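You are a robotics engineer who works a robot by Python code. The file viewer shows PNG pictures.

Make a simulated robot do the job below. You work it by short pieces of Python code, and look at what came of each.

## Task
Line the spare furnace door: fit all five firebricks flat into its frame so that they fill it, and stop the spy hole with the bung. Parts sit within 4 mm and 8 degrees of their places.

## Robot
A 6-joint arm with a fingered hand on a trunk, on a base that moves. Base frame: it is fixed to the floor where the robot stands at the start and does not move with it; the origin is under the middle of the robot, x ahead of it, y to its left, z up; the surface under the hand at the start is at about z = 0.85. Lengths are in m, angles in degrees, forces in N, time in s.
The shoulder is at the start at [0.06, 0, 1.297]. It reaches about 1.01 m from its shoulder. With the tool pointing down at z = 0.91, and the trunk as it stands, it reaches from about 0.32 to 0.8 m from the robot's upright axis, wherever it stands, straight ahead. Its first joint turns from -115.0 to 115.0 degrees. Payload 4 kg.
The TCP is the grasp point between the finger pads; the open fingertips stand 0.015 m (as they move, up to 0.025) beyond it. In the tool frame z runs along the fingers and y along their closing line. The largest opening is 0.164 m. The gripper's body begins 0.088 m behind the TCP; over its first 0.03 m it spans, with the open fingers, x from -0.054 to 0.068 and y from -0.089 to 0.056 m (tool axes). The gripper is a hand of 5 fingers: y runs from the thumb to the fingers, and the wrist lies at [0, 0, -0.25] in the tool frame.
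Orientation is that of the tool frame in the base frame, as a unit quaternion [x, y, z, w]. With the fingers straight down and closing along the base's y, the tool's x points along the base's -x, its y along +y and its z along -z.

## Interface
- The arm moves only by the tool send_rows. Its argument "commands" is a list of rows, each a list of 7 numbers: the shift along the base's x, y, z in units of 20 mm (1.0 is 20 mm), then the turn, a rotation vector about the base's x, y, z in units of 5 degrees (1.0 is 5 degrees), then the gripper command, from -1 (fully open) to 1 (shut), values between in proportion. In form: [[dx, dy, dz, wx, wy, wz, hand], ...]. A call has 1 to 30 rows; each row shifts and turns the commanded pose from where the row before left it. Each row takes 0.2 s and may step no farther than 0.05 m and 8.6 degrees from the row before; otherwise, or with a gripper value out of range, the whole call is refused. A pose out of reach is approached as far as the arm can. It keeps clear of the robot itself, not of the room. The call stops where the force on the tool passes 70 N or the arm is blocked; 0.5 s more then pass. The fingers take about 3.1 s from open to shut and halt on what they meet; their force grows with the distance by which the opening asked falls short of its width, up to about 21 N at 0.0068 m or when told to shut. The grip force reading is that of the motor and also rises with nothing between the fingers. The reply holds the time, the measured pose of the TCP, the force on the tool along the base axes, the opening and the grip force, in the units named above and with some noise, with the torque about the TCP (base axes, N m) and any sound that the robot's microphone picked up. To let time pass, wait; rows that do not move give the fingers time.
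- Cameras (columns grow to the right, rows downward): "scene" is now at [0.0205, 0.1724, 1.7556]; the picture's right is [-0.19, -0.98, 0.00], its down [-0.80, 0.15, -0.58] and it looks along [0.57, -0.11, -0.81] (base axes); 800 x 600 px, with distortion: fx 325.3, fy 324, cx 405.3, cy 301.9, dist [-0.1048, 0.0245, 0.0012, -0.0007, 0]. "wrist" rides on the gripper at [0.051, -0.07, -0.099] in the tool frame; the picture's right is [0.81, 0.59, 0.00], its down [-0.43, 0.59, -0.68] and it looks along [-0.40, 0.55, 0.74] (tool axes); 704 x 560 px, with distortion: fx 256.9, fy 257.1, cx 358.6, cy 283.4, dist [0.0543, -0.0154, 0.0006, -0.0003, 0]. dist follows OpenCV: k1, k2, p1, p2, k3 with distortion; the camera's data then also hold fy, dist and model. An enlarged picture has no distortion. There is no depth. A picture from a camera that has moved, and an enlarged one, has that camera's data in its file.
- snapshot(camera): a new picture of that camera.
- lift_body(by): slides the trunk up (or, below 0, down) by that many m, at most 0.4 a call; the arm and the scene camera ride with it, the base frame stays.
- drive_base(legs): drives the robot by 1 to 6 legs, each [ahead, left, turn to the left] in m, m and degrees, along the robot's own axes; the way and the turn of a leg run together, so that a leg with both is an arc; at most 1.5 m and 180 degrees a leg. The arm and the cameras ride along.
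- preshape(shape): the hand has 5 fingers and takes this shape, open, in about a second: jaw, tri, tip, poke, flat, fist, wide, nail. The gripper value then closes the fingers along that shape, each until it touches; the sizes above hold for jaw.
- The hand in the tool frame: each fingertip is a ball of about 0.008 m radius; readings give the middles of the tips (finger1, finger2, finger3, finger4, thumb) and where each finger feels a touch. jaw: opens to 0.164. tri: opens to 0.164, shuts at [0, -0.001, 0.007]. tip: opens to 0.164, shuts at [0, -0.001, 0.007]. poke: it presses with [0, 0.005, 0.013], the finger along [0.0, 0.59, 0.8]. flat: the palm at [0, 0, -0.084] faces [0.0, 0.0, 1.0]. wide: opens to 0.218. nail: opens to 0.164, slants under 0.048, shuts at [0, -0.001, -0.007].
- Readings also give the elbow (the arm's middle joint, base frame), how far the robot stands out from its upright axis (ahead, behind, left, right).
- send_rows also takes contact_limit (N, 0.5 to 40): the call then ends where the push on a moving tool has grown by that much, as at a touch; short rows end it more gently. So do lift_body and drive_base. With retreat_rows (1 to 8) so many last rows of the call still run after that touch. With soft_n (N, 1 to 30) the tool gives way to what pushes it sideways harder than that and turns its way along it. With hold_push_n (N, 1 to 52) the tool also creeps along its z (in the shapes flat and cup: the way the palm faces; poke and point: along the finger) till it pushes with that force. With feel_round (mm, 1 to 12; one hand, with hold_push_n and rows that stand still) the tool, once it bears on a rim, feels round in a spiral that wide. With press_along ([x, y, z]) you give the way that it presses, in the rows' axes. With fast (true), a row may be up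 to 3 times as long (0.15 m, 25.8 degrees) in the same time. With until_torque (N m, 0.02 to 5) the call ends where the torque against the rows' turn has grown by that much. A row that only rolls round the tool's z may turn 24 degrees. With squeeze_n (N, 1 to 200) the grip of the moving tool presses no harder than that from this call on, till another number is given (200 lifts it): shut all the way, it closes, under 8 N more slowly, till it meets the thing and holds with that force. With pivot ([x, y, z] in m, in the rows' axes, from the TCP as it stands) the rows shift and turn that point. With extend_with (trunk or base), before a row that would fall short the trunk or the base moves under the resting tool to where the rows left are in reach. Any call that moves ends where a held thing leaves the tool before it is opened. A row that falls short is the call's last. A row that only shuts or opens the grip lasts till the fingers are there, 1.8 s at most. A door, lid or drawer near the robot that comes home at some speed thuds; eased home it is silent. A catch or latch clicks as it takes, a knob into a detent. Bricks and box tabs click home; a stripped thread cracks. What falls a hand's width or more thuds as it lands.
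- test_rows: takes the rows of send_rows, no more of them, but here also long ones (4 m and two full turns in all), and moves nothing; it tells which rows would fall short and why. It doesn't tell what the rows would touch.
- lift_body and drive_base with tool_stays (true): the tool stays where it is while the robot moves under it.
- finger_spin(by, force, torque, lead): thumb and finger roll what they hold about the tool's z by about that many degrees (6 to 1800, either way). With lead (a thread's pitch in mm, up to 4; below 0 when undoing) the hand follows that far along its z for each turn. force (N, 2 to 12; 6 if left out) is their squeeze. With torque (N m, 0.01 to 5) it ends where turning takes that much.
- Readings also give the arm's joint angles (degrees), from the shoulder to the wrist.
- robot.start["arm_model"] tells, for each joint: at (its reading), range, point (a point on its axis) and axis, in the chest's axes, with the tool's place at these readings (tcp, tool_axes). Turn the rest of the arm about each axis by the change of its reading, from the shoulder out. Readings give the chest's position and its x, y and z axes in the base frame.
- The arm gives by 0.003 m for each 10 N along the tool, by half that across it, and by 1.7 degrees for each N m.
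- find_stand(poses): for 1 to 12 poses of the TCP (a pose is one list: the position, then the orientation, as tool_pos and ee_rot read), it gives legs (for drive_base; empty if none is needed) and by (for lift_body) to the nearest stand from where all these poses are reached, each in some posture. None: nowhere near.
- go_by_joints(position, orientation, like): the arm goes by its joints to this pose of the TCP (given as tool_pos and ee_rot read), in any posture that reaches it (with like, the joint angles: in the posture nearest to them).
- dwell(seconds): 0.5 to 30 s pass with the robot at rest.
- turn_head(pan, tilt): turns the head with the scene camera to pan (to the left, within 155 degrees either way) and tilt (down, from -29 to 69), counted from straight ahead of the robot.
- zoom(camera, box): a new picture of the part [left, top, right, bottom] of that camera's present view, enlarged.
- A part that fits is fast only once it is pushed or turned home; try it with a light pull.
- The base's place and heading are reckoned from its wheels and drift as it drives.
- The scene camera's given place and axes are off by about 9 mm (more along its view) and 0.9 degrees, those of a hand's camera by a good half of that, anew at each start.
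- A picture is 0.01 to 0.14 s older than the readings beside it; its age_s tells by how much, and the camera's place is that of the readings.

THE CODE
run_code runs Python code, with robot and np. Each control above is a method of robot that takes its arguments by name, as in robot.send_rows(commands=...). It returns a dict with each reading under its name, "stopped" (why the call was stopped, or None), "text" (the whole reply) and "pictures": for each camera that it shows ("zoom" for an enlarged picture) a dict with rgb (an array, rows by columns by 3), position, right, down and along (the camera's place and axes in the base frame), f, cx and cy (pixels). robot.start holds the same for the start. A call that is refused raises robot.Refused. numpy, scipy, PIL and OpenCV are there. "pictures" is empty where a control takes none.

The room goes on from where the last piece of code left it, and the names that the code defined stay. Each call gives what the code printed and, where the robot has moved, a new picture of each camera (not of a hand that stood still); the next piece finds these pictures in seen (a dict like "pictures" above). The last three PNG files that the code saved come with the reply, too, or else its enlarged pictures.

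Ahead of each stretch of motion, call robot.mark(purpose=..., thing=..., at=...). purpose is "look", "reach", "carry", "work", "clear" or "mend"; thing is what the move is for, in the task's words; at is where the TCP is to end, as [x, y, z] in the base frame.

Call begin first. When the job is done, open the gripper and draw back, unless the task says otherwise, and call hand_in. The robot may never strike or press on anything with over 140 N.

Request:
begin()

```text
The code runs in /workdir/runs/start0.
clock: 0.0
tool_pos: [0.4659, 0.06, 1.0962]
ee_rot: [-0.001, 1.0, 0.0, -0.002]
ft_force: [1.1, 0.2, -0.4]
ft_torque: [0.02, 0.05, -0.02]
grip_width: 0.1643
grasp_force: 0.1
shape: jaw
fingertips: [[0.0853, -0.0281, 0.0065], [0.0528, 0.0731, 0.0065], [-0.0538, 0.0727, 0.0069], [-0.0857, -0.028, 0.0073], [-0.0004, -0.0903, 0.0068]]
joint angles: [-8.4, 13.4, 0.0, 126.5, 0.0, 40.1, -81.6]
elbow: [0.1759, 0.0164, 1.6339]
trunk travel left (down, up): [-0.825, 0.165]
robot x, y, heading: [0.0033, -0.0006, 0.0]
stands out: [0.563, 0.308, 0.308, 0.308]
chest position: [0.0013, 0.0012, 1.296]
chest axes: [[1.0, 0.0, -0.001], [0.0, 1.0, -0.001], [0.001, 0.001, 1.0]]
head pan, tilt: [-10.8, 54.5]
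at 0 s; pictures: scene, wrist
```

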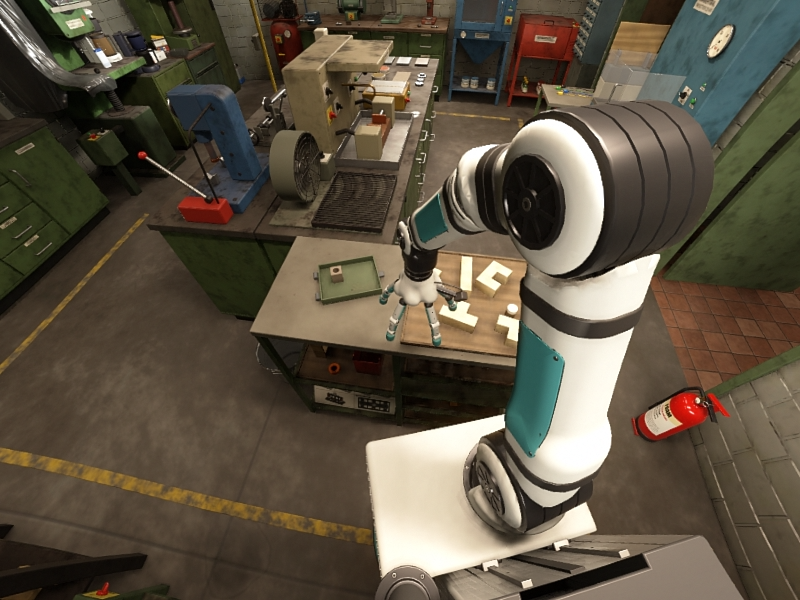

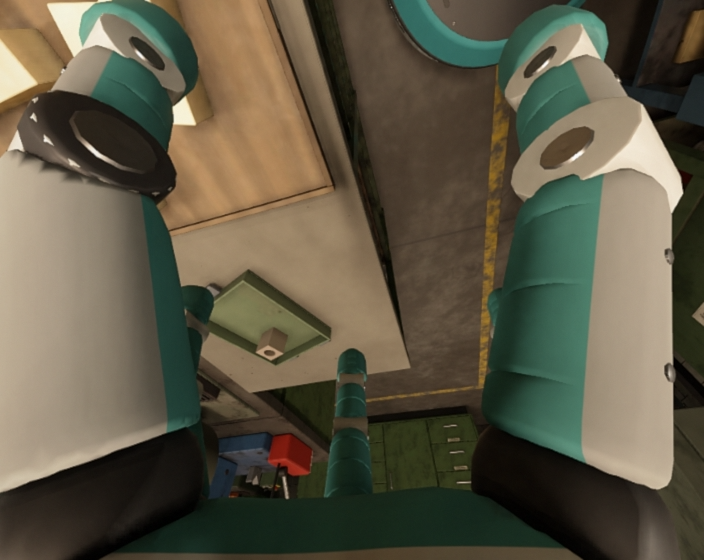

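```python
import numpy as np, cv2
from PIL import Image
print(robot.start.keys())
print(robot.start['arm_model'])
for k,v in robot.start['pictures'].items():
    print(k,{a:b for a,b in v.items() if a!='rgb'})
z1=robot.zoom(camera='scene',box=[290,230,410,320])
z2=robot.zoom(camera='scene',box=[400,240,560,360])
print(z1['text'])
print({a:b for a,b in z1['pictures']['zoom'].items() if a!='rgb'})
```

```text
dict_keys(['stopped', 'text', 'clock', 'tool_pos', 'ee_rot', 'ft_force', 'ft_torque', 'grip_width', 'grasp_force', 'shape', 'fingertips', 'joint angles', 'elbow', 'trunk travel left (down, up)', 'robot x, y, heading', 'stands out', 'chest position', 'chest axes', 'head pan, tilt', 'pictures', 'arm_model'])
{'at': [-8.36, 13.35, 0.0, 126.5, -0.01, 40.15, -81.64], 'range': [[-112.0, 112.0], [-18.0, 155.0], [0.0, 0.0], [2.0, 147.0], [-164.0, 164.0], [-81.0, 81.0], [-172.0, 172.0]], 'point': [[0.0588, -0.0013, -0.0996], [0.0586, -0.0014, 0.0004], [0.0827, 0.0021, 0.1034], [0.1764, 0.0157, 0.3348], [0.2885, 0.0322, 0.2611], [0.464, 0.0582, 0.0512], [0.4641, 0.0583, -0.0188]], 'axis': [[0.001, 0.001, -1.0], [-0.1454, 0.9894, 0.0009], [0.0, 0.0, 0.0], [-0.1454, 0.9894, 0.0009], [0.6387, 0.0946, -0.7636], [-0.1455, 0.9894, 0.0008], [0.001, 0.001, -1.0]], 'slides': [False, False, False, False, False, False, False], 'tcp': [0.4643, 0.0584, -0.1988], 'tool_axes': [[-1.0, -0.0001, -0.001], [-0.0001, 1.0, 0.001], [0.001, 0.001, -1.0]]}
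scene {'position': array([0.0205, 0.1724, 1.7556]), 'right': array([-0.1866, -0.9824,  0.0012]), 'down': array([-0.8002,  0.1512, -0.5803]), 'along': array([ 0.57  , -0.1093, -0.8144]), 'f': 325.3, 'cx': 405.3, 'cy': 301.9, 'fy': 324.0, 'dist': array([-0.1048,  0.0245,  0.0012, -0.0007,  0.    ]), 'model': 'radial', 'age_s': 0.102}
wrist {'position': array([ 0.4158, -0.0107,  1.1953]), 'right': array([-8.092e-01,  5.876e-01,  8.000e-04]), 'down': array([0.4334, 0.5959, 0.6761]), 'along': array([ 0.3968,  0.5474, -0.7368]), 'f': 256.9, 'cx': 358.6, 'cy': 283.4, 'fy': 257.1, 'dist': array([ 0.0543, -0.0154,  0.0006, -0.0003,  0.    ]), 'model': 'radial', 'age_s': 0.117}
6.54 times; it has an f, cx and cy of its own
{'position': array([0.0205, 0.1724, 1.7556]), 'right': array([-0.1866, -0.9824,  0.0012]), 'down': array([-0.8002,  0.1512, -0.5803]), 'along': array([ 0.57  , -0.1093, -0.8144]), 'f': 2129.0, 'cx': 768.8, 'cy': 481.6, 'age_s': 0.102}
at 0 s; pictures: 002_zoom.png, 003_zoom.png
```

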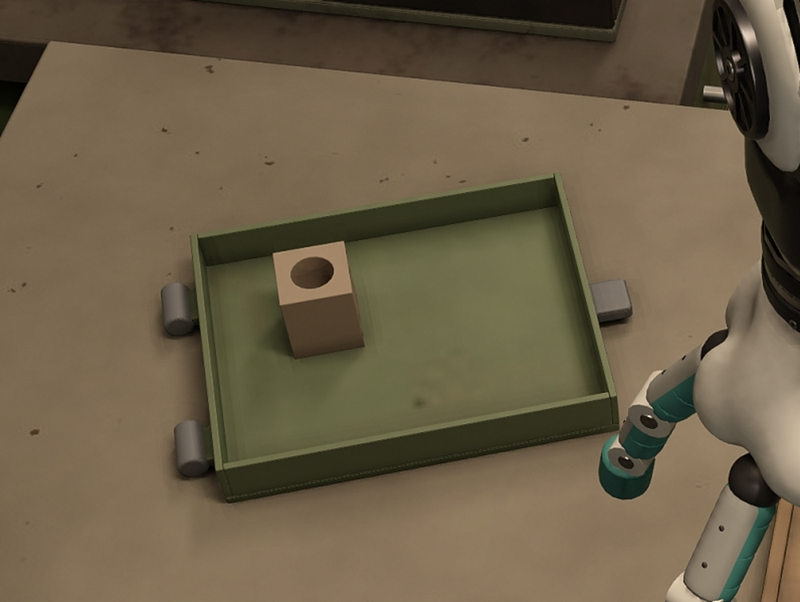

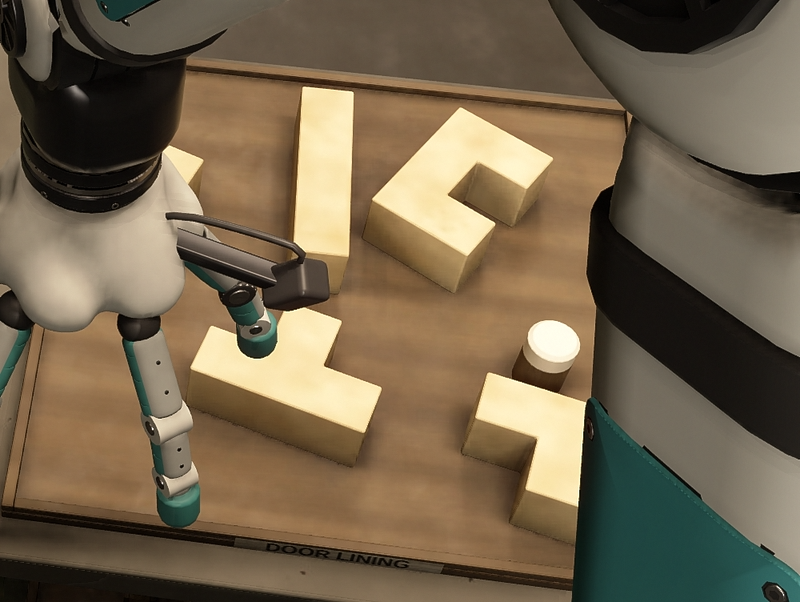

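```python
import pickle
from scipy.spatial.transform import Rotation as Rot
def camR(c): 
    R=np.array([c['right'],c['down'],c['along']]).T
    u,s,vt=np.linalg.svd(R); return u@vt
def Kd(c):
    K=np.array([[c['f'],0,c['cx']],[0,c.get('fy',c['f']),c['cy']],[0,0,1.]])
    d=np.array(c['dist'],float) if 'dist' in c and c['dist'] is not None else np.zeros(5)
    return K,d
def ray(c,uv):
    K,d=Kd(c)
    p=cv2.undistortPointsIter(np.array(uv,float).reshape(-1,1,2),K,d,None,None,(3,100,1e-10)).reshape(-1,2)
    v=np.c_[p,np.ones(len(p))]@camR(c).T
    return v/np.linalg.norm(v,axis=1,keepdims=True)
def hit(c,uv,z):
    v=ray(c,uv); o=np.array(c['position'])
    return o+v*((z-o[2])/v[:,2])[:,None]
def proj(c,P):
    K,d=Kd(c); P=(np.array(P,float).reshape(-1,3)-c['position'])@camR(c)
    return cv2.projectPoints(P,np.zeros(3),np.zeros(3),K,d)[0].reshape(-1,2)
np.set_printoptions(precision=4,suppress=True,linewidth=150)
Z1=z1['pictures']['zoom'];Z2=z2['pictures']['zoom']
S0=robot.start['pictures']['scene'];W0=robot.start['pictures']['wrist']
b=hit(Z1,[[229,502],[618,430]],0.85);print(b,np.linalg.norm(b[0]-b[1]))
for h in (0.88,0.89,0.90):
    t=hit(Z1,[[222,466],[616,394],[559,174],[191,236]],h);print(h,t,np.linalg.norm(t-np.roll(t,1,0),axis=1))
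for h in (0.90,0.91,0.92):
    t=hit(Z1,[[280,305],[353,292],[345,241],[273,253]],h);print(h,t,np.linalg.norm(t-np.roll(t,1,0),axis=1))
print(hit(Z1,[[296,358],[364,346]],0.855))
for h in (0.90,0.91):
    t=hit(Z2,[[302,87],[353,91],[349,257]],h);print(h,t,np.linalg.norm(t-np.roll(t,1,0),axis=1))
    t=hit(Z2,[[461,107],[553,158],[526,190],[477,162],[448,194],[495,222],[467,257],[372,200]],h);print(h,t,np.linalg.norm(t-np.roll(t,1,0),axis=1))
z3=robot.zoom(camera='wrist',box=[190,240,370,390])
z4=robot.zoom(camera='wrist',box=[0,0,340,270])
```

```text
[[0.6935 0.3284 0.85  ]
 [0.7023 0.1234 0.85  ]] 0.20520491647347816
0.88 [[0.6944 0.3258 0.88  ]
 [0.703  0.1226 0.88  ]
 [0.8641 0.1313 0.88  ]
 [0.8553 0.3362 0.88  ]] [0.1612 0.2034 0.1613 0.2051]
0.89 [[0.6867 0.324  0.89  ]
 [0.6953 0.1231 0.89  ]
 [0.8545 0.1318 0.89  ]
 [0.8458 0.3344 0.89  ]] [0.1594 0.201  0.1595 0.2028]
0.9 [[0.679  0.3223 0.9   ]
 [0.6875 0.1237 0.9   ]
 [0.8448 0.1322 0.9   ]
 [0.8362 0.3325 0.9   ]] [0.1576 0.1987 0.1576 0.2005]
0.9 [[0.7786 0.2882 0.9   ]
 [0.7805 0.2499 0.9   ]
 [0.8173 0.2514 0.9   ]
 [0.8158 0.2898 0.9   ]] [0.0372 0.0383 0.0368 0.0384]
0.91 [[0.7697 0.2868 0.91  ]
 [0.7716 0.249  0.91  ]
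 [0.808  0.2505 0.91  ]
 [0.8065 0.2885 0.91  ]] [0.0368 0.0379 0.0364 0.038 ]
0.92 [[0.7609 0.2855 0.92  ]
 [0.7627 0.2481 0.92  ]
 [0.7986 0.2496 0.92  ]
 [0.7972 0.2871 0.92  ]] [0.0364 0.0374 0.036  0.0375]
[[0.7791 0.2879 0.855 ]
 [0.7807 0.251  0.855 ]]
0.9 [[ 0.7814 -0.1811  0.9   ]
 [ 0.7705 -0.217   0.9   ]
 [ 0.6228 -0.1673  0.9   ]] [0.1593 0.0375 0.1559]
0.9 [[ 0.7405 -0.29    0.9   ]
 [ 0.6813 -0.3377  0.9   ]
 [ 0.6567 -0.3078  0.9   ]
 [ 0.6878 -0.283   0.9   ]
 [ 0.6634 -0.2526  0.9   ]
 [ 0.6333 -0.2761  0.9   ]
 [ 0.6078 -0.2464  0.9   ]
 [ 0.6681 -0.1984  0.9   ]] [0.1168 0.0761 0.0387 0.0398 0.039  0.0382 0.0391 0.0771]
0.91 [[ 0.7725 -0.177   0.91  ]
 [ 0.7618 -0.2125  0.91  ]
 [ 0.6157 -0.1633  0.91  ]] [0.1574 0.0371 0.1541]
0.91 [[ 0.7321 -0.2846  0.91  ]
 [ 0.6735 -0.3318  0.91  ]
 [ 0.6492 -0.3022  0.91  ]
 [ 0.68   -0.2777  0.91  ]
 [ 0.6559 -0.2476  0.91  ]
 [ 0.6262 -0.2709  0.91  ]
 [ 0.601  -0.2415  0.91  ]
 [ 0.6605 -0.194   0.91  ]] [0.1154 0.0752 0.0383 0.0394 0.0385 0.0377 0.0387 0.0762]
at 0 s; pictures: 004_zoom.png, 005_zoom.png
```

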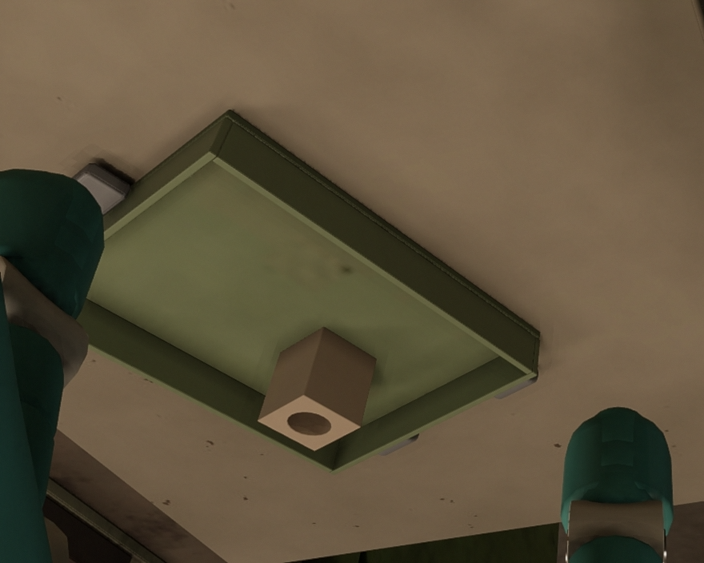

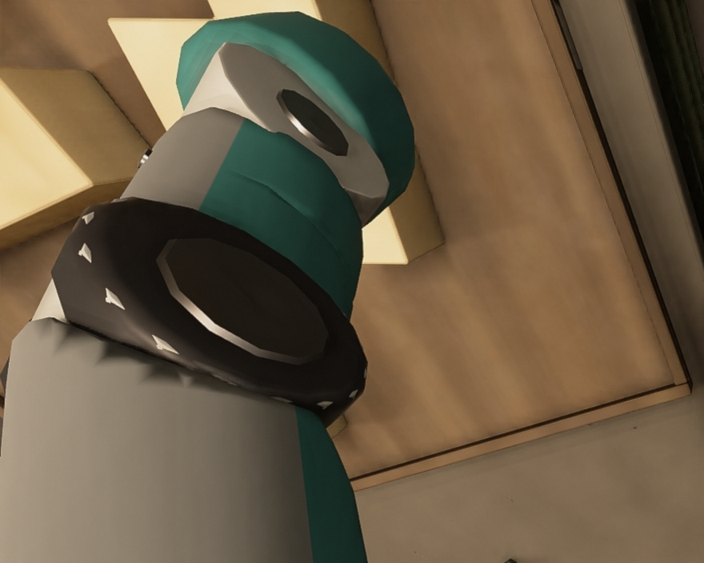

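```python
print('table',hit(S0,[[251,332],[297,237],[400,351],[510,368]],0.85))
print('board',hit(Z2,[[3,516],[575,590],[626,104],[190,60]],0.86))
print('T',hit(Z2,[[210,325],[192,368],[366,431],[382,388],[325,366],[341,320],[298,305]],0.905))
print('S',hit(Z2,[[489,372],[471,416],[538,437],[520,484],[585,401],[578,503]],0.905))
print('hid',hit(Z2,[[203,160],[170,146],[190,187]],0.905))
print('bung',hit(Z2,[[552,343]],0.92))
q=[0,1,0,0]
def pose(p,yaw=0): 
    return list(p)+list((Rot.from_euler('z',yaw,degrees=True)*Rot.from_quat([0,1,0,0])).as_quat())
print(robot.find_stand(poses=[pose([0.83,0.31,0.90]),pose([0.83,0.31,1.0]),pose([0.68,-0.28,0.9]),pose([0.50,-0.13,0.9]),pose([0.45,-0.3,0.9])])['text'])
z5=robot.zoom(camera='scene',box=[230,210,560,460])
z6=robot.zoom(camera='scene',box=[480,290,540,360])
```

```text
table [[ 0.6291  0.57    0.85  ]
 [ 1.0554  0.4222  0.85  ]
 [ 0.4736  0.1019  0.85  ]
 [ 0.3534 -0.2146  0.85  ]]
board [[ 0.4923  0.0967  0.86  ]
 [ 0.3758 -0.242   0.86  ]
 [ 0.7536 -0.4374  0.86  ]
 [ 0.8613 -0.1194  0.86  ]]
T [[ 0.5822 -0.0584  0.905 ]
 [ 0.5515 -0.0384  0.905 ]
 [ 0.4852 -0.1341  0.905 ]
 [ 0.5141 -0.1541  0.905 ]
 [ 0.537  -0.1232  0.905 ]
 [ 0.57   -0.1443  0.905 ]
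 [ 0.587  -0.1199  0.905 ]]
S [[ 0.513  -0.2257  0.905 ]
 [ 0.4835 -0.2027  0.905 ]
 [ 0.461  -0.2386  0.905 ]
 [ 0.4313 -0.2153  0.905 ]
 [ 0.4806 -0.2779  0.905 ]
 [ 0.4122 -0.2452  0.905 ]]
hid [[ 0.7218 -0.0897  0.905 ]
 [ 0.739  -0.0698  0.905 ]
 [ 0.6993 -0.0745  0.905 ]]
bung [[ 0.5179 -0.2662  0.92  ]]
legs: [[0.15, 0.15, 0.0]]
by: -0.1
at 0 s; pictures: scene, wrist, 007_zoom.png, 008_zoom.png
```

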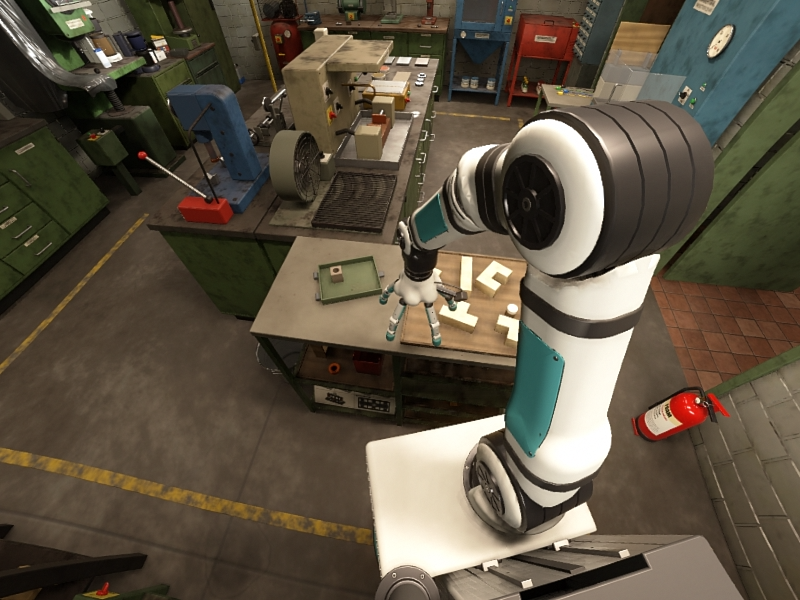

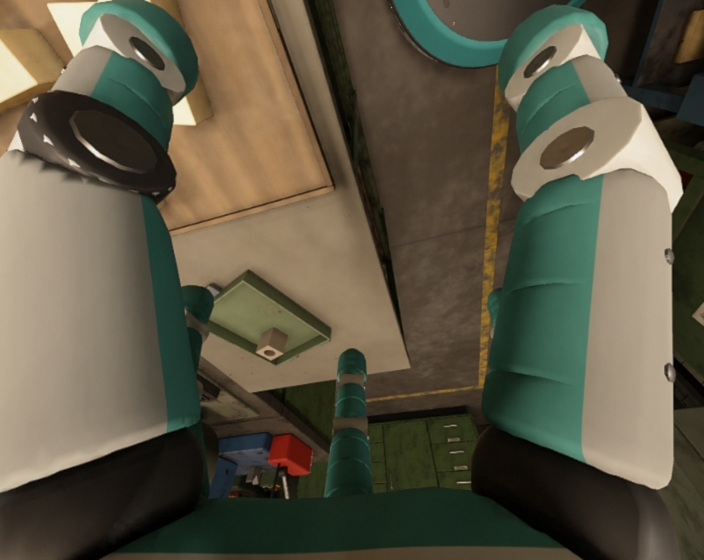

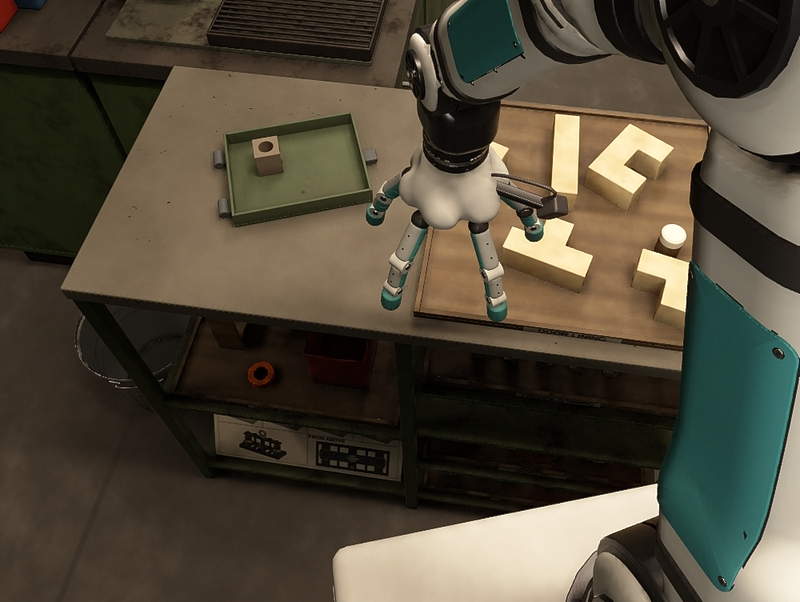

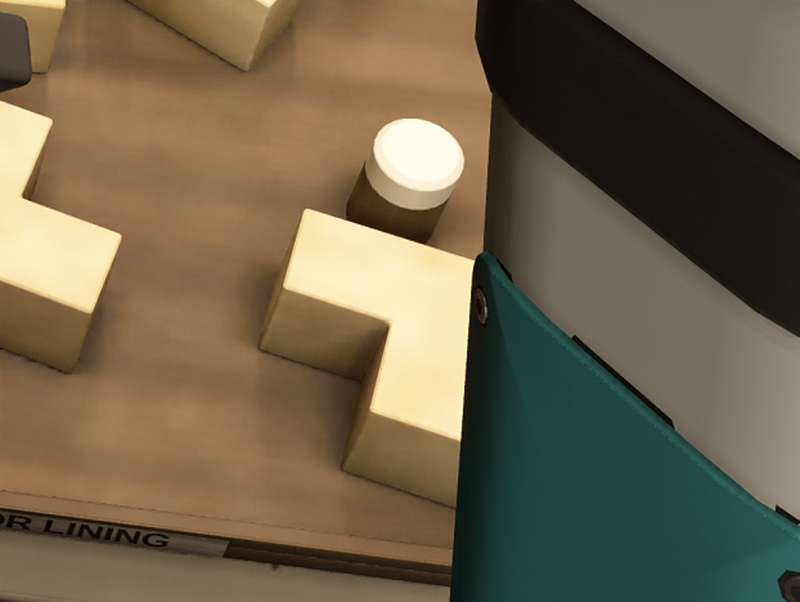

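```python
robot.mark(purpose='reach',thing='firebricks',at=[0.545,-0.01,1.096])
r=robot.drive_base(legs=[[0.061,0.195,-30]])
print(r['text'])
```

```text
clock: 2.3
tool_pos: [0.5385, -0.0214, 1.0962]
ee_rot: [0.266, 0.964, -0.001, -0.001]
ft_force: [0.1, 0.2, 0.0]
ft_torque: [-0.01, 0.01, 0.02]
grip_width: 0.1643
grasp_force: 0.1
shape: jaw
fingertips: [[0.0853, -0.0281, 0.0065], [0.0528, 0.0731, 0.0065], [-0.0538, 0.0727, 0.0069], [-0.0857, -0.028, 0.0073], [-0.0004, -0.0903, 0.0068]]
joint angles: [-8.5, 13.4, 0.0, 126.4, -0.1, 40.3, -81.5]
elbow: [0.2671, 0.0863, 1.6306]
trunk travel left (down, up): [-0.825, 0.165]
robot x, y, heading: [0.1067, 0.167, -30.9]
stands out: [0.564, 0.324, 0.308, 0.317]
chest position: [0.1083, 0.1656, 1.2966]
chest axes: [[0.8575, -0.5145, -0.0012], [0.5145, 0.8575, -0.0013], [0.0017, 0.0005, 1.0]]
head pan, tilt: [-10.7, 54.5]
at 2 s; pictures: scene, wrist
```

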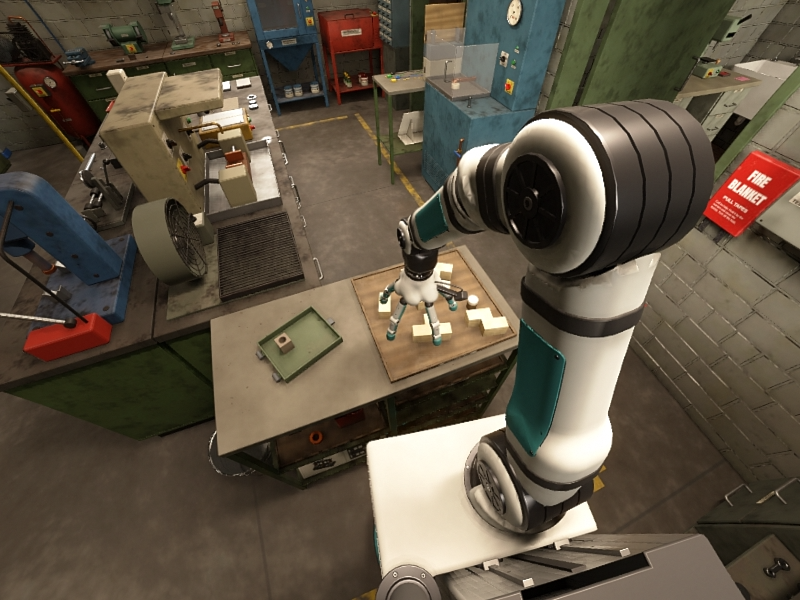

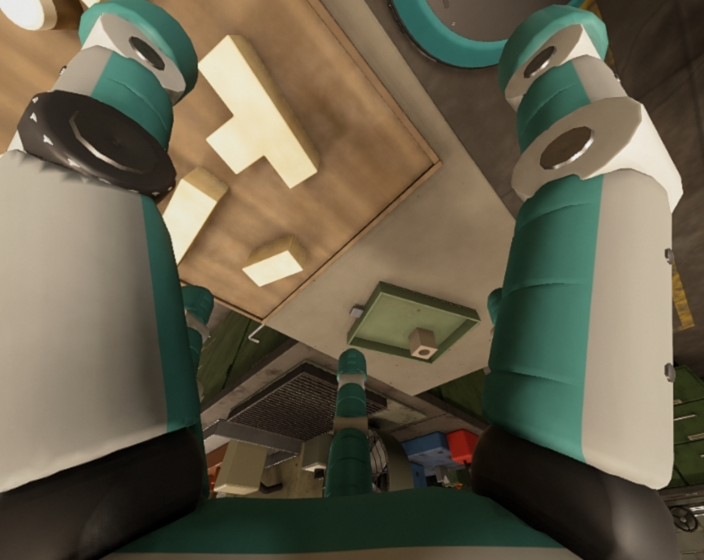

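```python
S1=seen['scene'];W1=seen['wrist'];R1=r
ZZ={}
def zoom(name,camera,box):
    z=robot.zoom(camera=camera,box=box)
    p=z['pictures']['zoom']; p=dict(p); p['cam']=camera; p['tool']=(np.array(last['tool_pos']),np.array(last['ee_rot']))
    ZZ[name]=p
    return p
last=r
zoom('s1_board','scene',[345,240,530,385]);zoom('s1_S','scene',[450,280,520,340]);zoom('s1_door','scene',[245,300,355,385])
```

```text
at 2 s; pictures: 012_zoom.png, 013_zoom.png, 014_zoom.png
```

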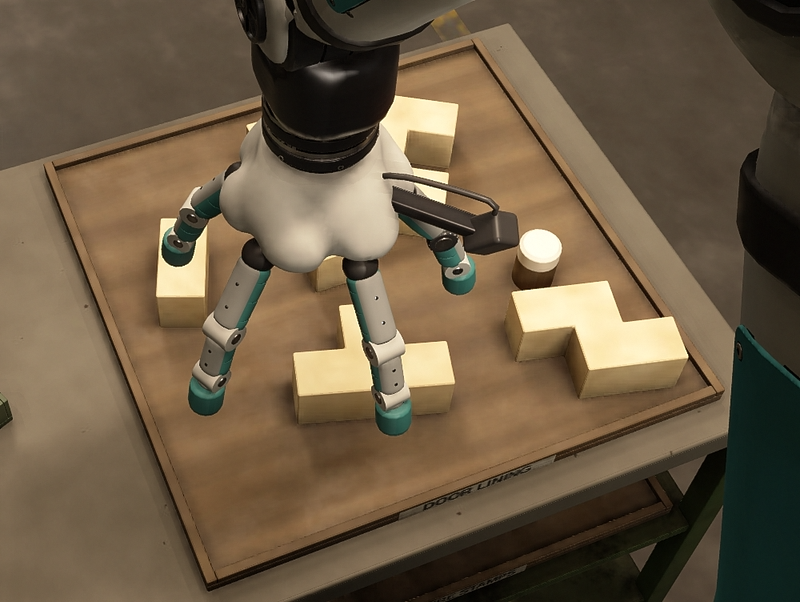

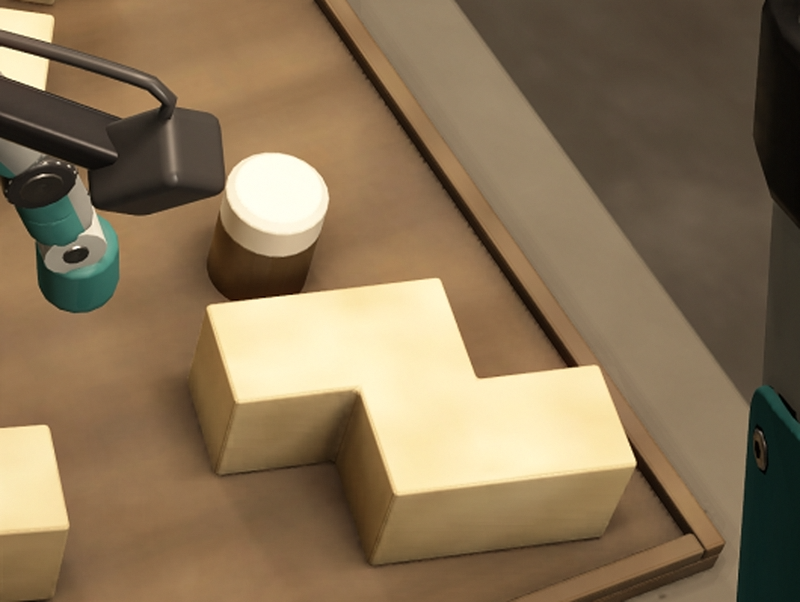

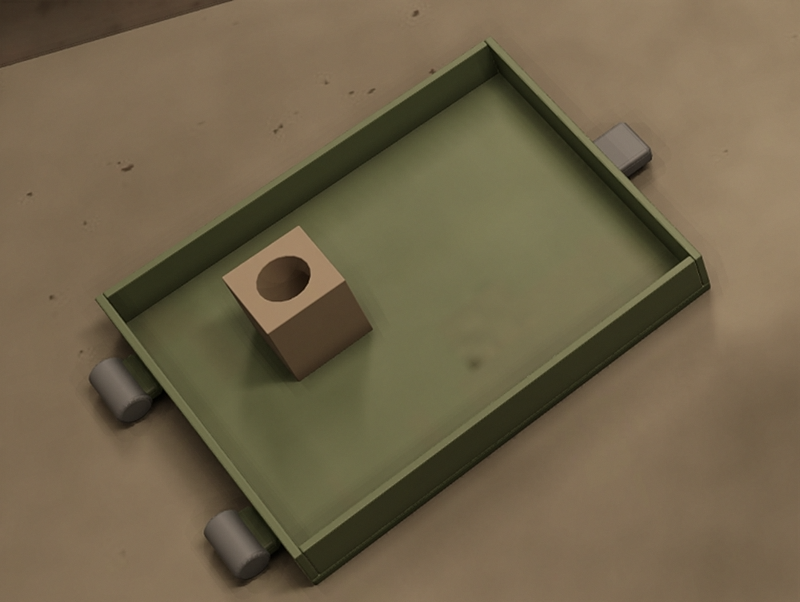

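```python
zoom('s1_shelf','scene',[240,360,440,500]);zoom('s1_shelf2','scene',[390,330,530,440]);zoom('w1_board','wrist',[140,20,460,340])
```

```text
at 2 s; pictures: 015_zoom.png, 016_zoom.png, 017_zoom.png
```

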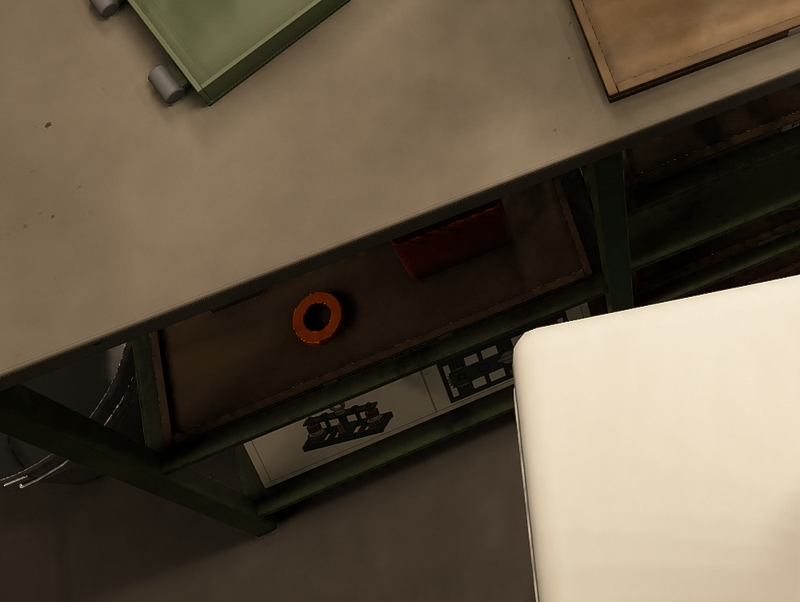

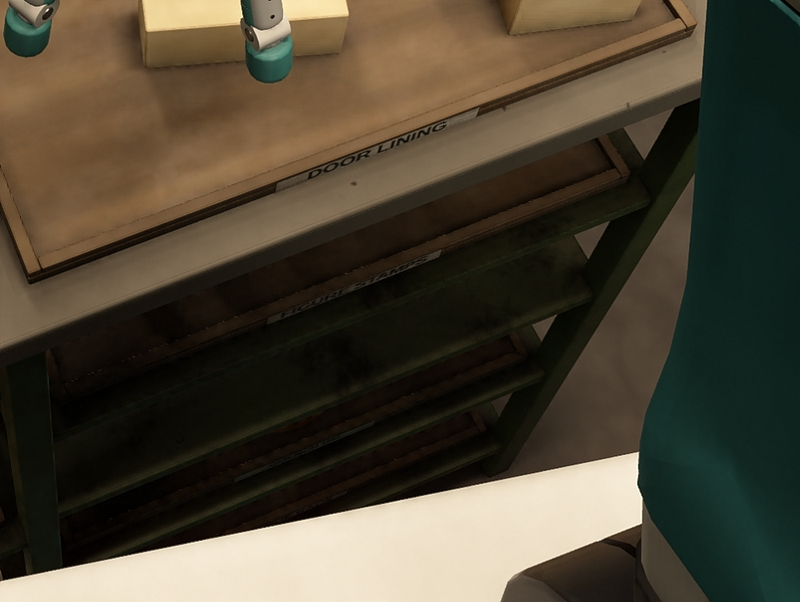

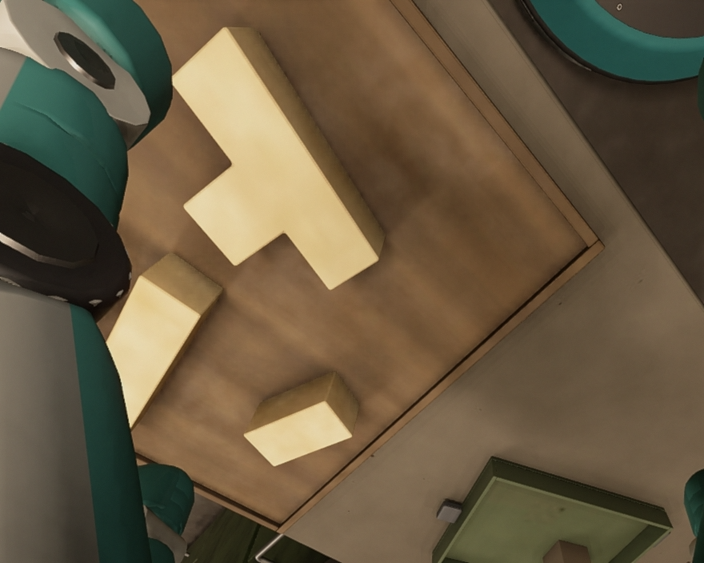

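```python
zoom('w1_jar','wrist',[0,0,130,105]);zoom('w1_door','wrist',[340,260,490,380]);zoom('s1_table','scene',[195,235,535,490])
```

```text
at 2 s; pictures: 018_zoom.png, 019_zoom.png, 020_zoom.png
```

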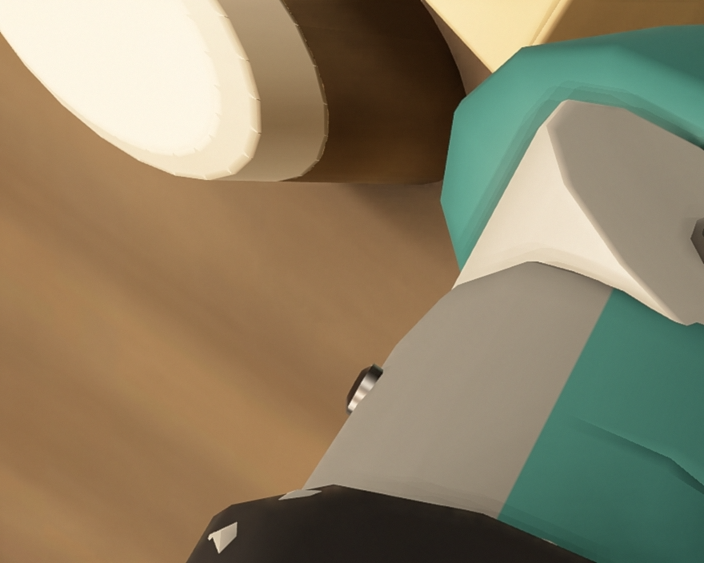

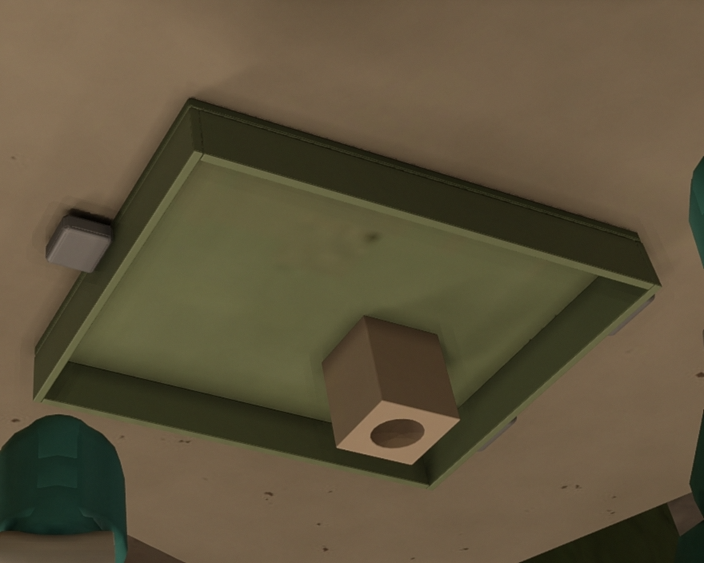

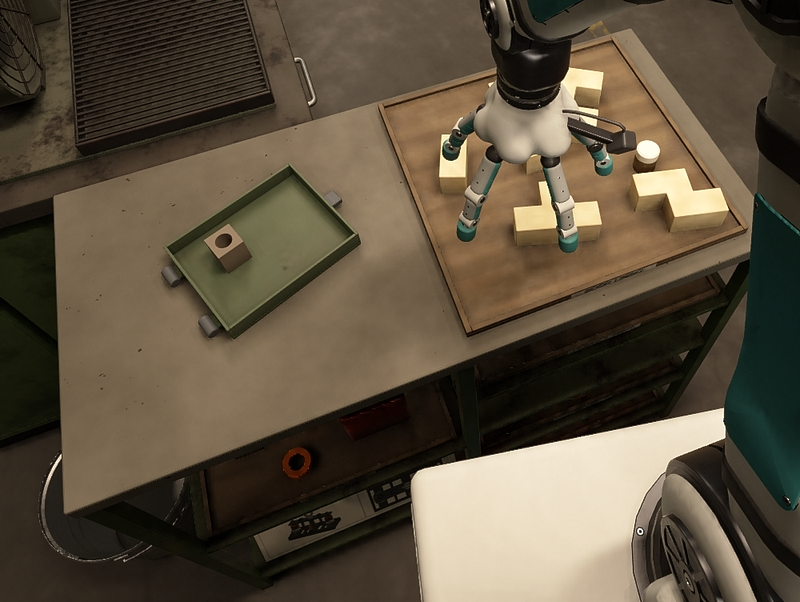

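```python
# cells (i,j): i along +x (away), j along +y (left). Frame 4 x 5; spy at i=2,j=3
shapes={'I':[(0,0),(1,0),(2,0),(3,0)],'D':[(0,0),(1,0)],'T':[(0,0),(0,1),(0,2),(1,1)],'U':[(0,0),(0,1),(0,2),(1,0),(1,2)],'Z':[(1,2),(1,1),(0,1),(0,0)]}
def oris(s,flip=False):
    out=[]
    for f in ([1,-1] if flip else [1]):
        c=[(a,b*f) for a,b in s]
        for k in range(4):
            mi=min(a for a,b in c);mj=min(b for a,b in c)
            n=frozenset((a-mi,b-mj) for a,b in c)
            if n not in out: out.append(n)
            c=[(-b,a) for a,b in c]
    return out
def solve(flip):
    free={(i,j) for i in range(4) for j in range(5)}-{(2,3)}
    sols=[]
    def rec(free,left,pl):
        if not left: sols.append(dict(pl));return
        c=min(free)
        for n in left:
            for o in oris(shapes[n],flip):
                m=min(o); cells={(a-m[0]+c[0],b-m[1]+c[1]) for a,b in o}
                if cells<=free: rec(free-cells,[x for x in left if x!=n],pl+[(n,cells)])
    rec(free,list(shapes),[]);return sols
for flip in (False,True):
    print('flip',flip)
    for s in solve(flip):
        for i in range(3,-1,-1):
            print(' '.join(next((n for n in s if (i,j) in s[n]),'o') for j in range(4,-1,-1)))
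        print()
```

```text
flip False
I T T T Z
I o T Z Z
I D U Z U
I D U U U

flip True
I T T T Z
I o T Z Z
I D U Z U
I D U U U
at 2 s; pictures: none, as the robot has not moved
```

```python
for k in range(5):
    s=robot.snapshot(camera='wrist'); p=s['pictures']['wrist']
    print(p['position'],p['right'],p['along'],s.get('tool_pos'),s.get('ee_rot'))
for k in range(3):
    s=robot.snapshot(camera='scene'); p=s['pictures']['scene']
    print(p['position'],p['right'],p['along'])
print(s['text'],s.keys())
for k,v in ZZ.items(): print(k,v['position'],v['f'],v['cx'],v['cy'],v['rgb'].shape)
ZZ['s0_door']=dict(Z1,cam='scene',stand=0);ZZ['s0_board']=dict(Z2,cam='scene',stand=0)
ZZ['w0_door']=dict(z3['pictures']['zoom'],cam='wrist',stand=0);ZZ['s0_S']=dict(z6['pictures']['zoom'],cam='scene',stand=0)
zoom('w1_T','wrist',[180,20,350,200]);zoom('w1_D','wrist',[160,160,330,300]);zoom('s1_T','scene',[370,280,470,355])
```

```text
[ 0.4602 -0.0562  1.1957] [-0.3916  0.9201  0.0002] [ 0.6192  0.2636 -0.7397] None None
[ 0.4602 -0.0562  1.1957] [-0.3916  0.9201  0.0002] [ 0.6192  0.2636 -0.7397] None None
[ 0.4602 -0.0562  1.1957] [-0.3916  0.9201  0.0002] [ 0.6192  0.2636 -0.7397] None None
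[ 0.4602 -0.0562  1.1957] [-0.3916  0.9201  0.0002] [ 0.6192  0.2636 -0.7397] None None
[ 0.4602 -0.0562  1.1957] [-0.3916  0.9201  0.0002] [ 0.6192  0.2636 -0.7397] None None
[0.2127 0.3032 1.7555] [-0.6654 -0.7465  0.0015] [ 0.4324 -0.387  -0.8144]
[0.2127 0.3032 1.7555] [-0.6654 -0.7465  0.0015] [ 0.4324 -0.387  -0.8144]
[0.2127 0.3032 1.7555] [-0.6654 -0.7465  0.0015] [ 0.4324 -0.387  -0.8144]
taken dict_keys(['stopped', 'text', 'taken', 'pictures'])
s1_board [0.2127 0.3032 1.7555] 1315.6 265.0 256.9 (602, 800, 3)
s1_S [0.2127 0.3032 1.7555] 3199.8 -392.9 220.1 (602, 800, 3)
s1_door [0.2127 0.3032 1.7555] 2224.8 1137.3 13.7 (602, 800, 3)
s1_shelf [0.2127 0.3032 1.7555] 1228.4 663.2 -208.9 (602, 800, 3)
s1_shelf2 [0.2127 0.3032 1.7555] 1701.1 103.2 -147.9 (602, 800, 3)
w1_board [ 0.4602 -0.0562  1.1957] 466.9 453.1 460.9 (563, 704, 3)
w1_jar [ 0.4602 -0.0562  1.1957] 1353.4 1849.6 1461.1 (563, 704, 3)
w1_door [ 0.4602 -0.0562  1.1957] 1214.2 89.3 110.5 (563, 704, 3)
s1_table [0.2127 0.3032 1.7555] 715.8 498.3 155.3 (602, 800, 3)
at 2 s; pictures: 029_zoom.png, 030_zoom.png, 031_zoom.png
```

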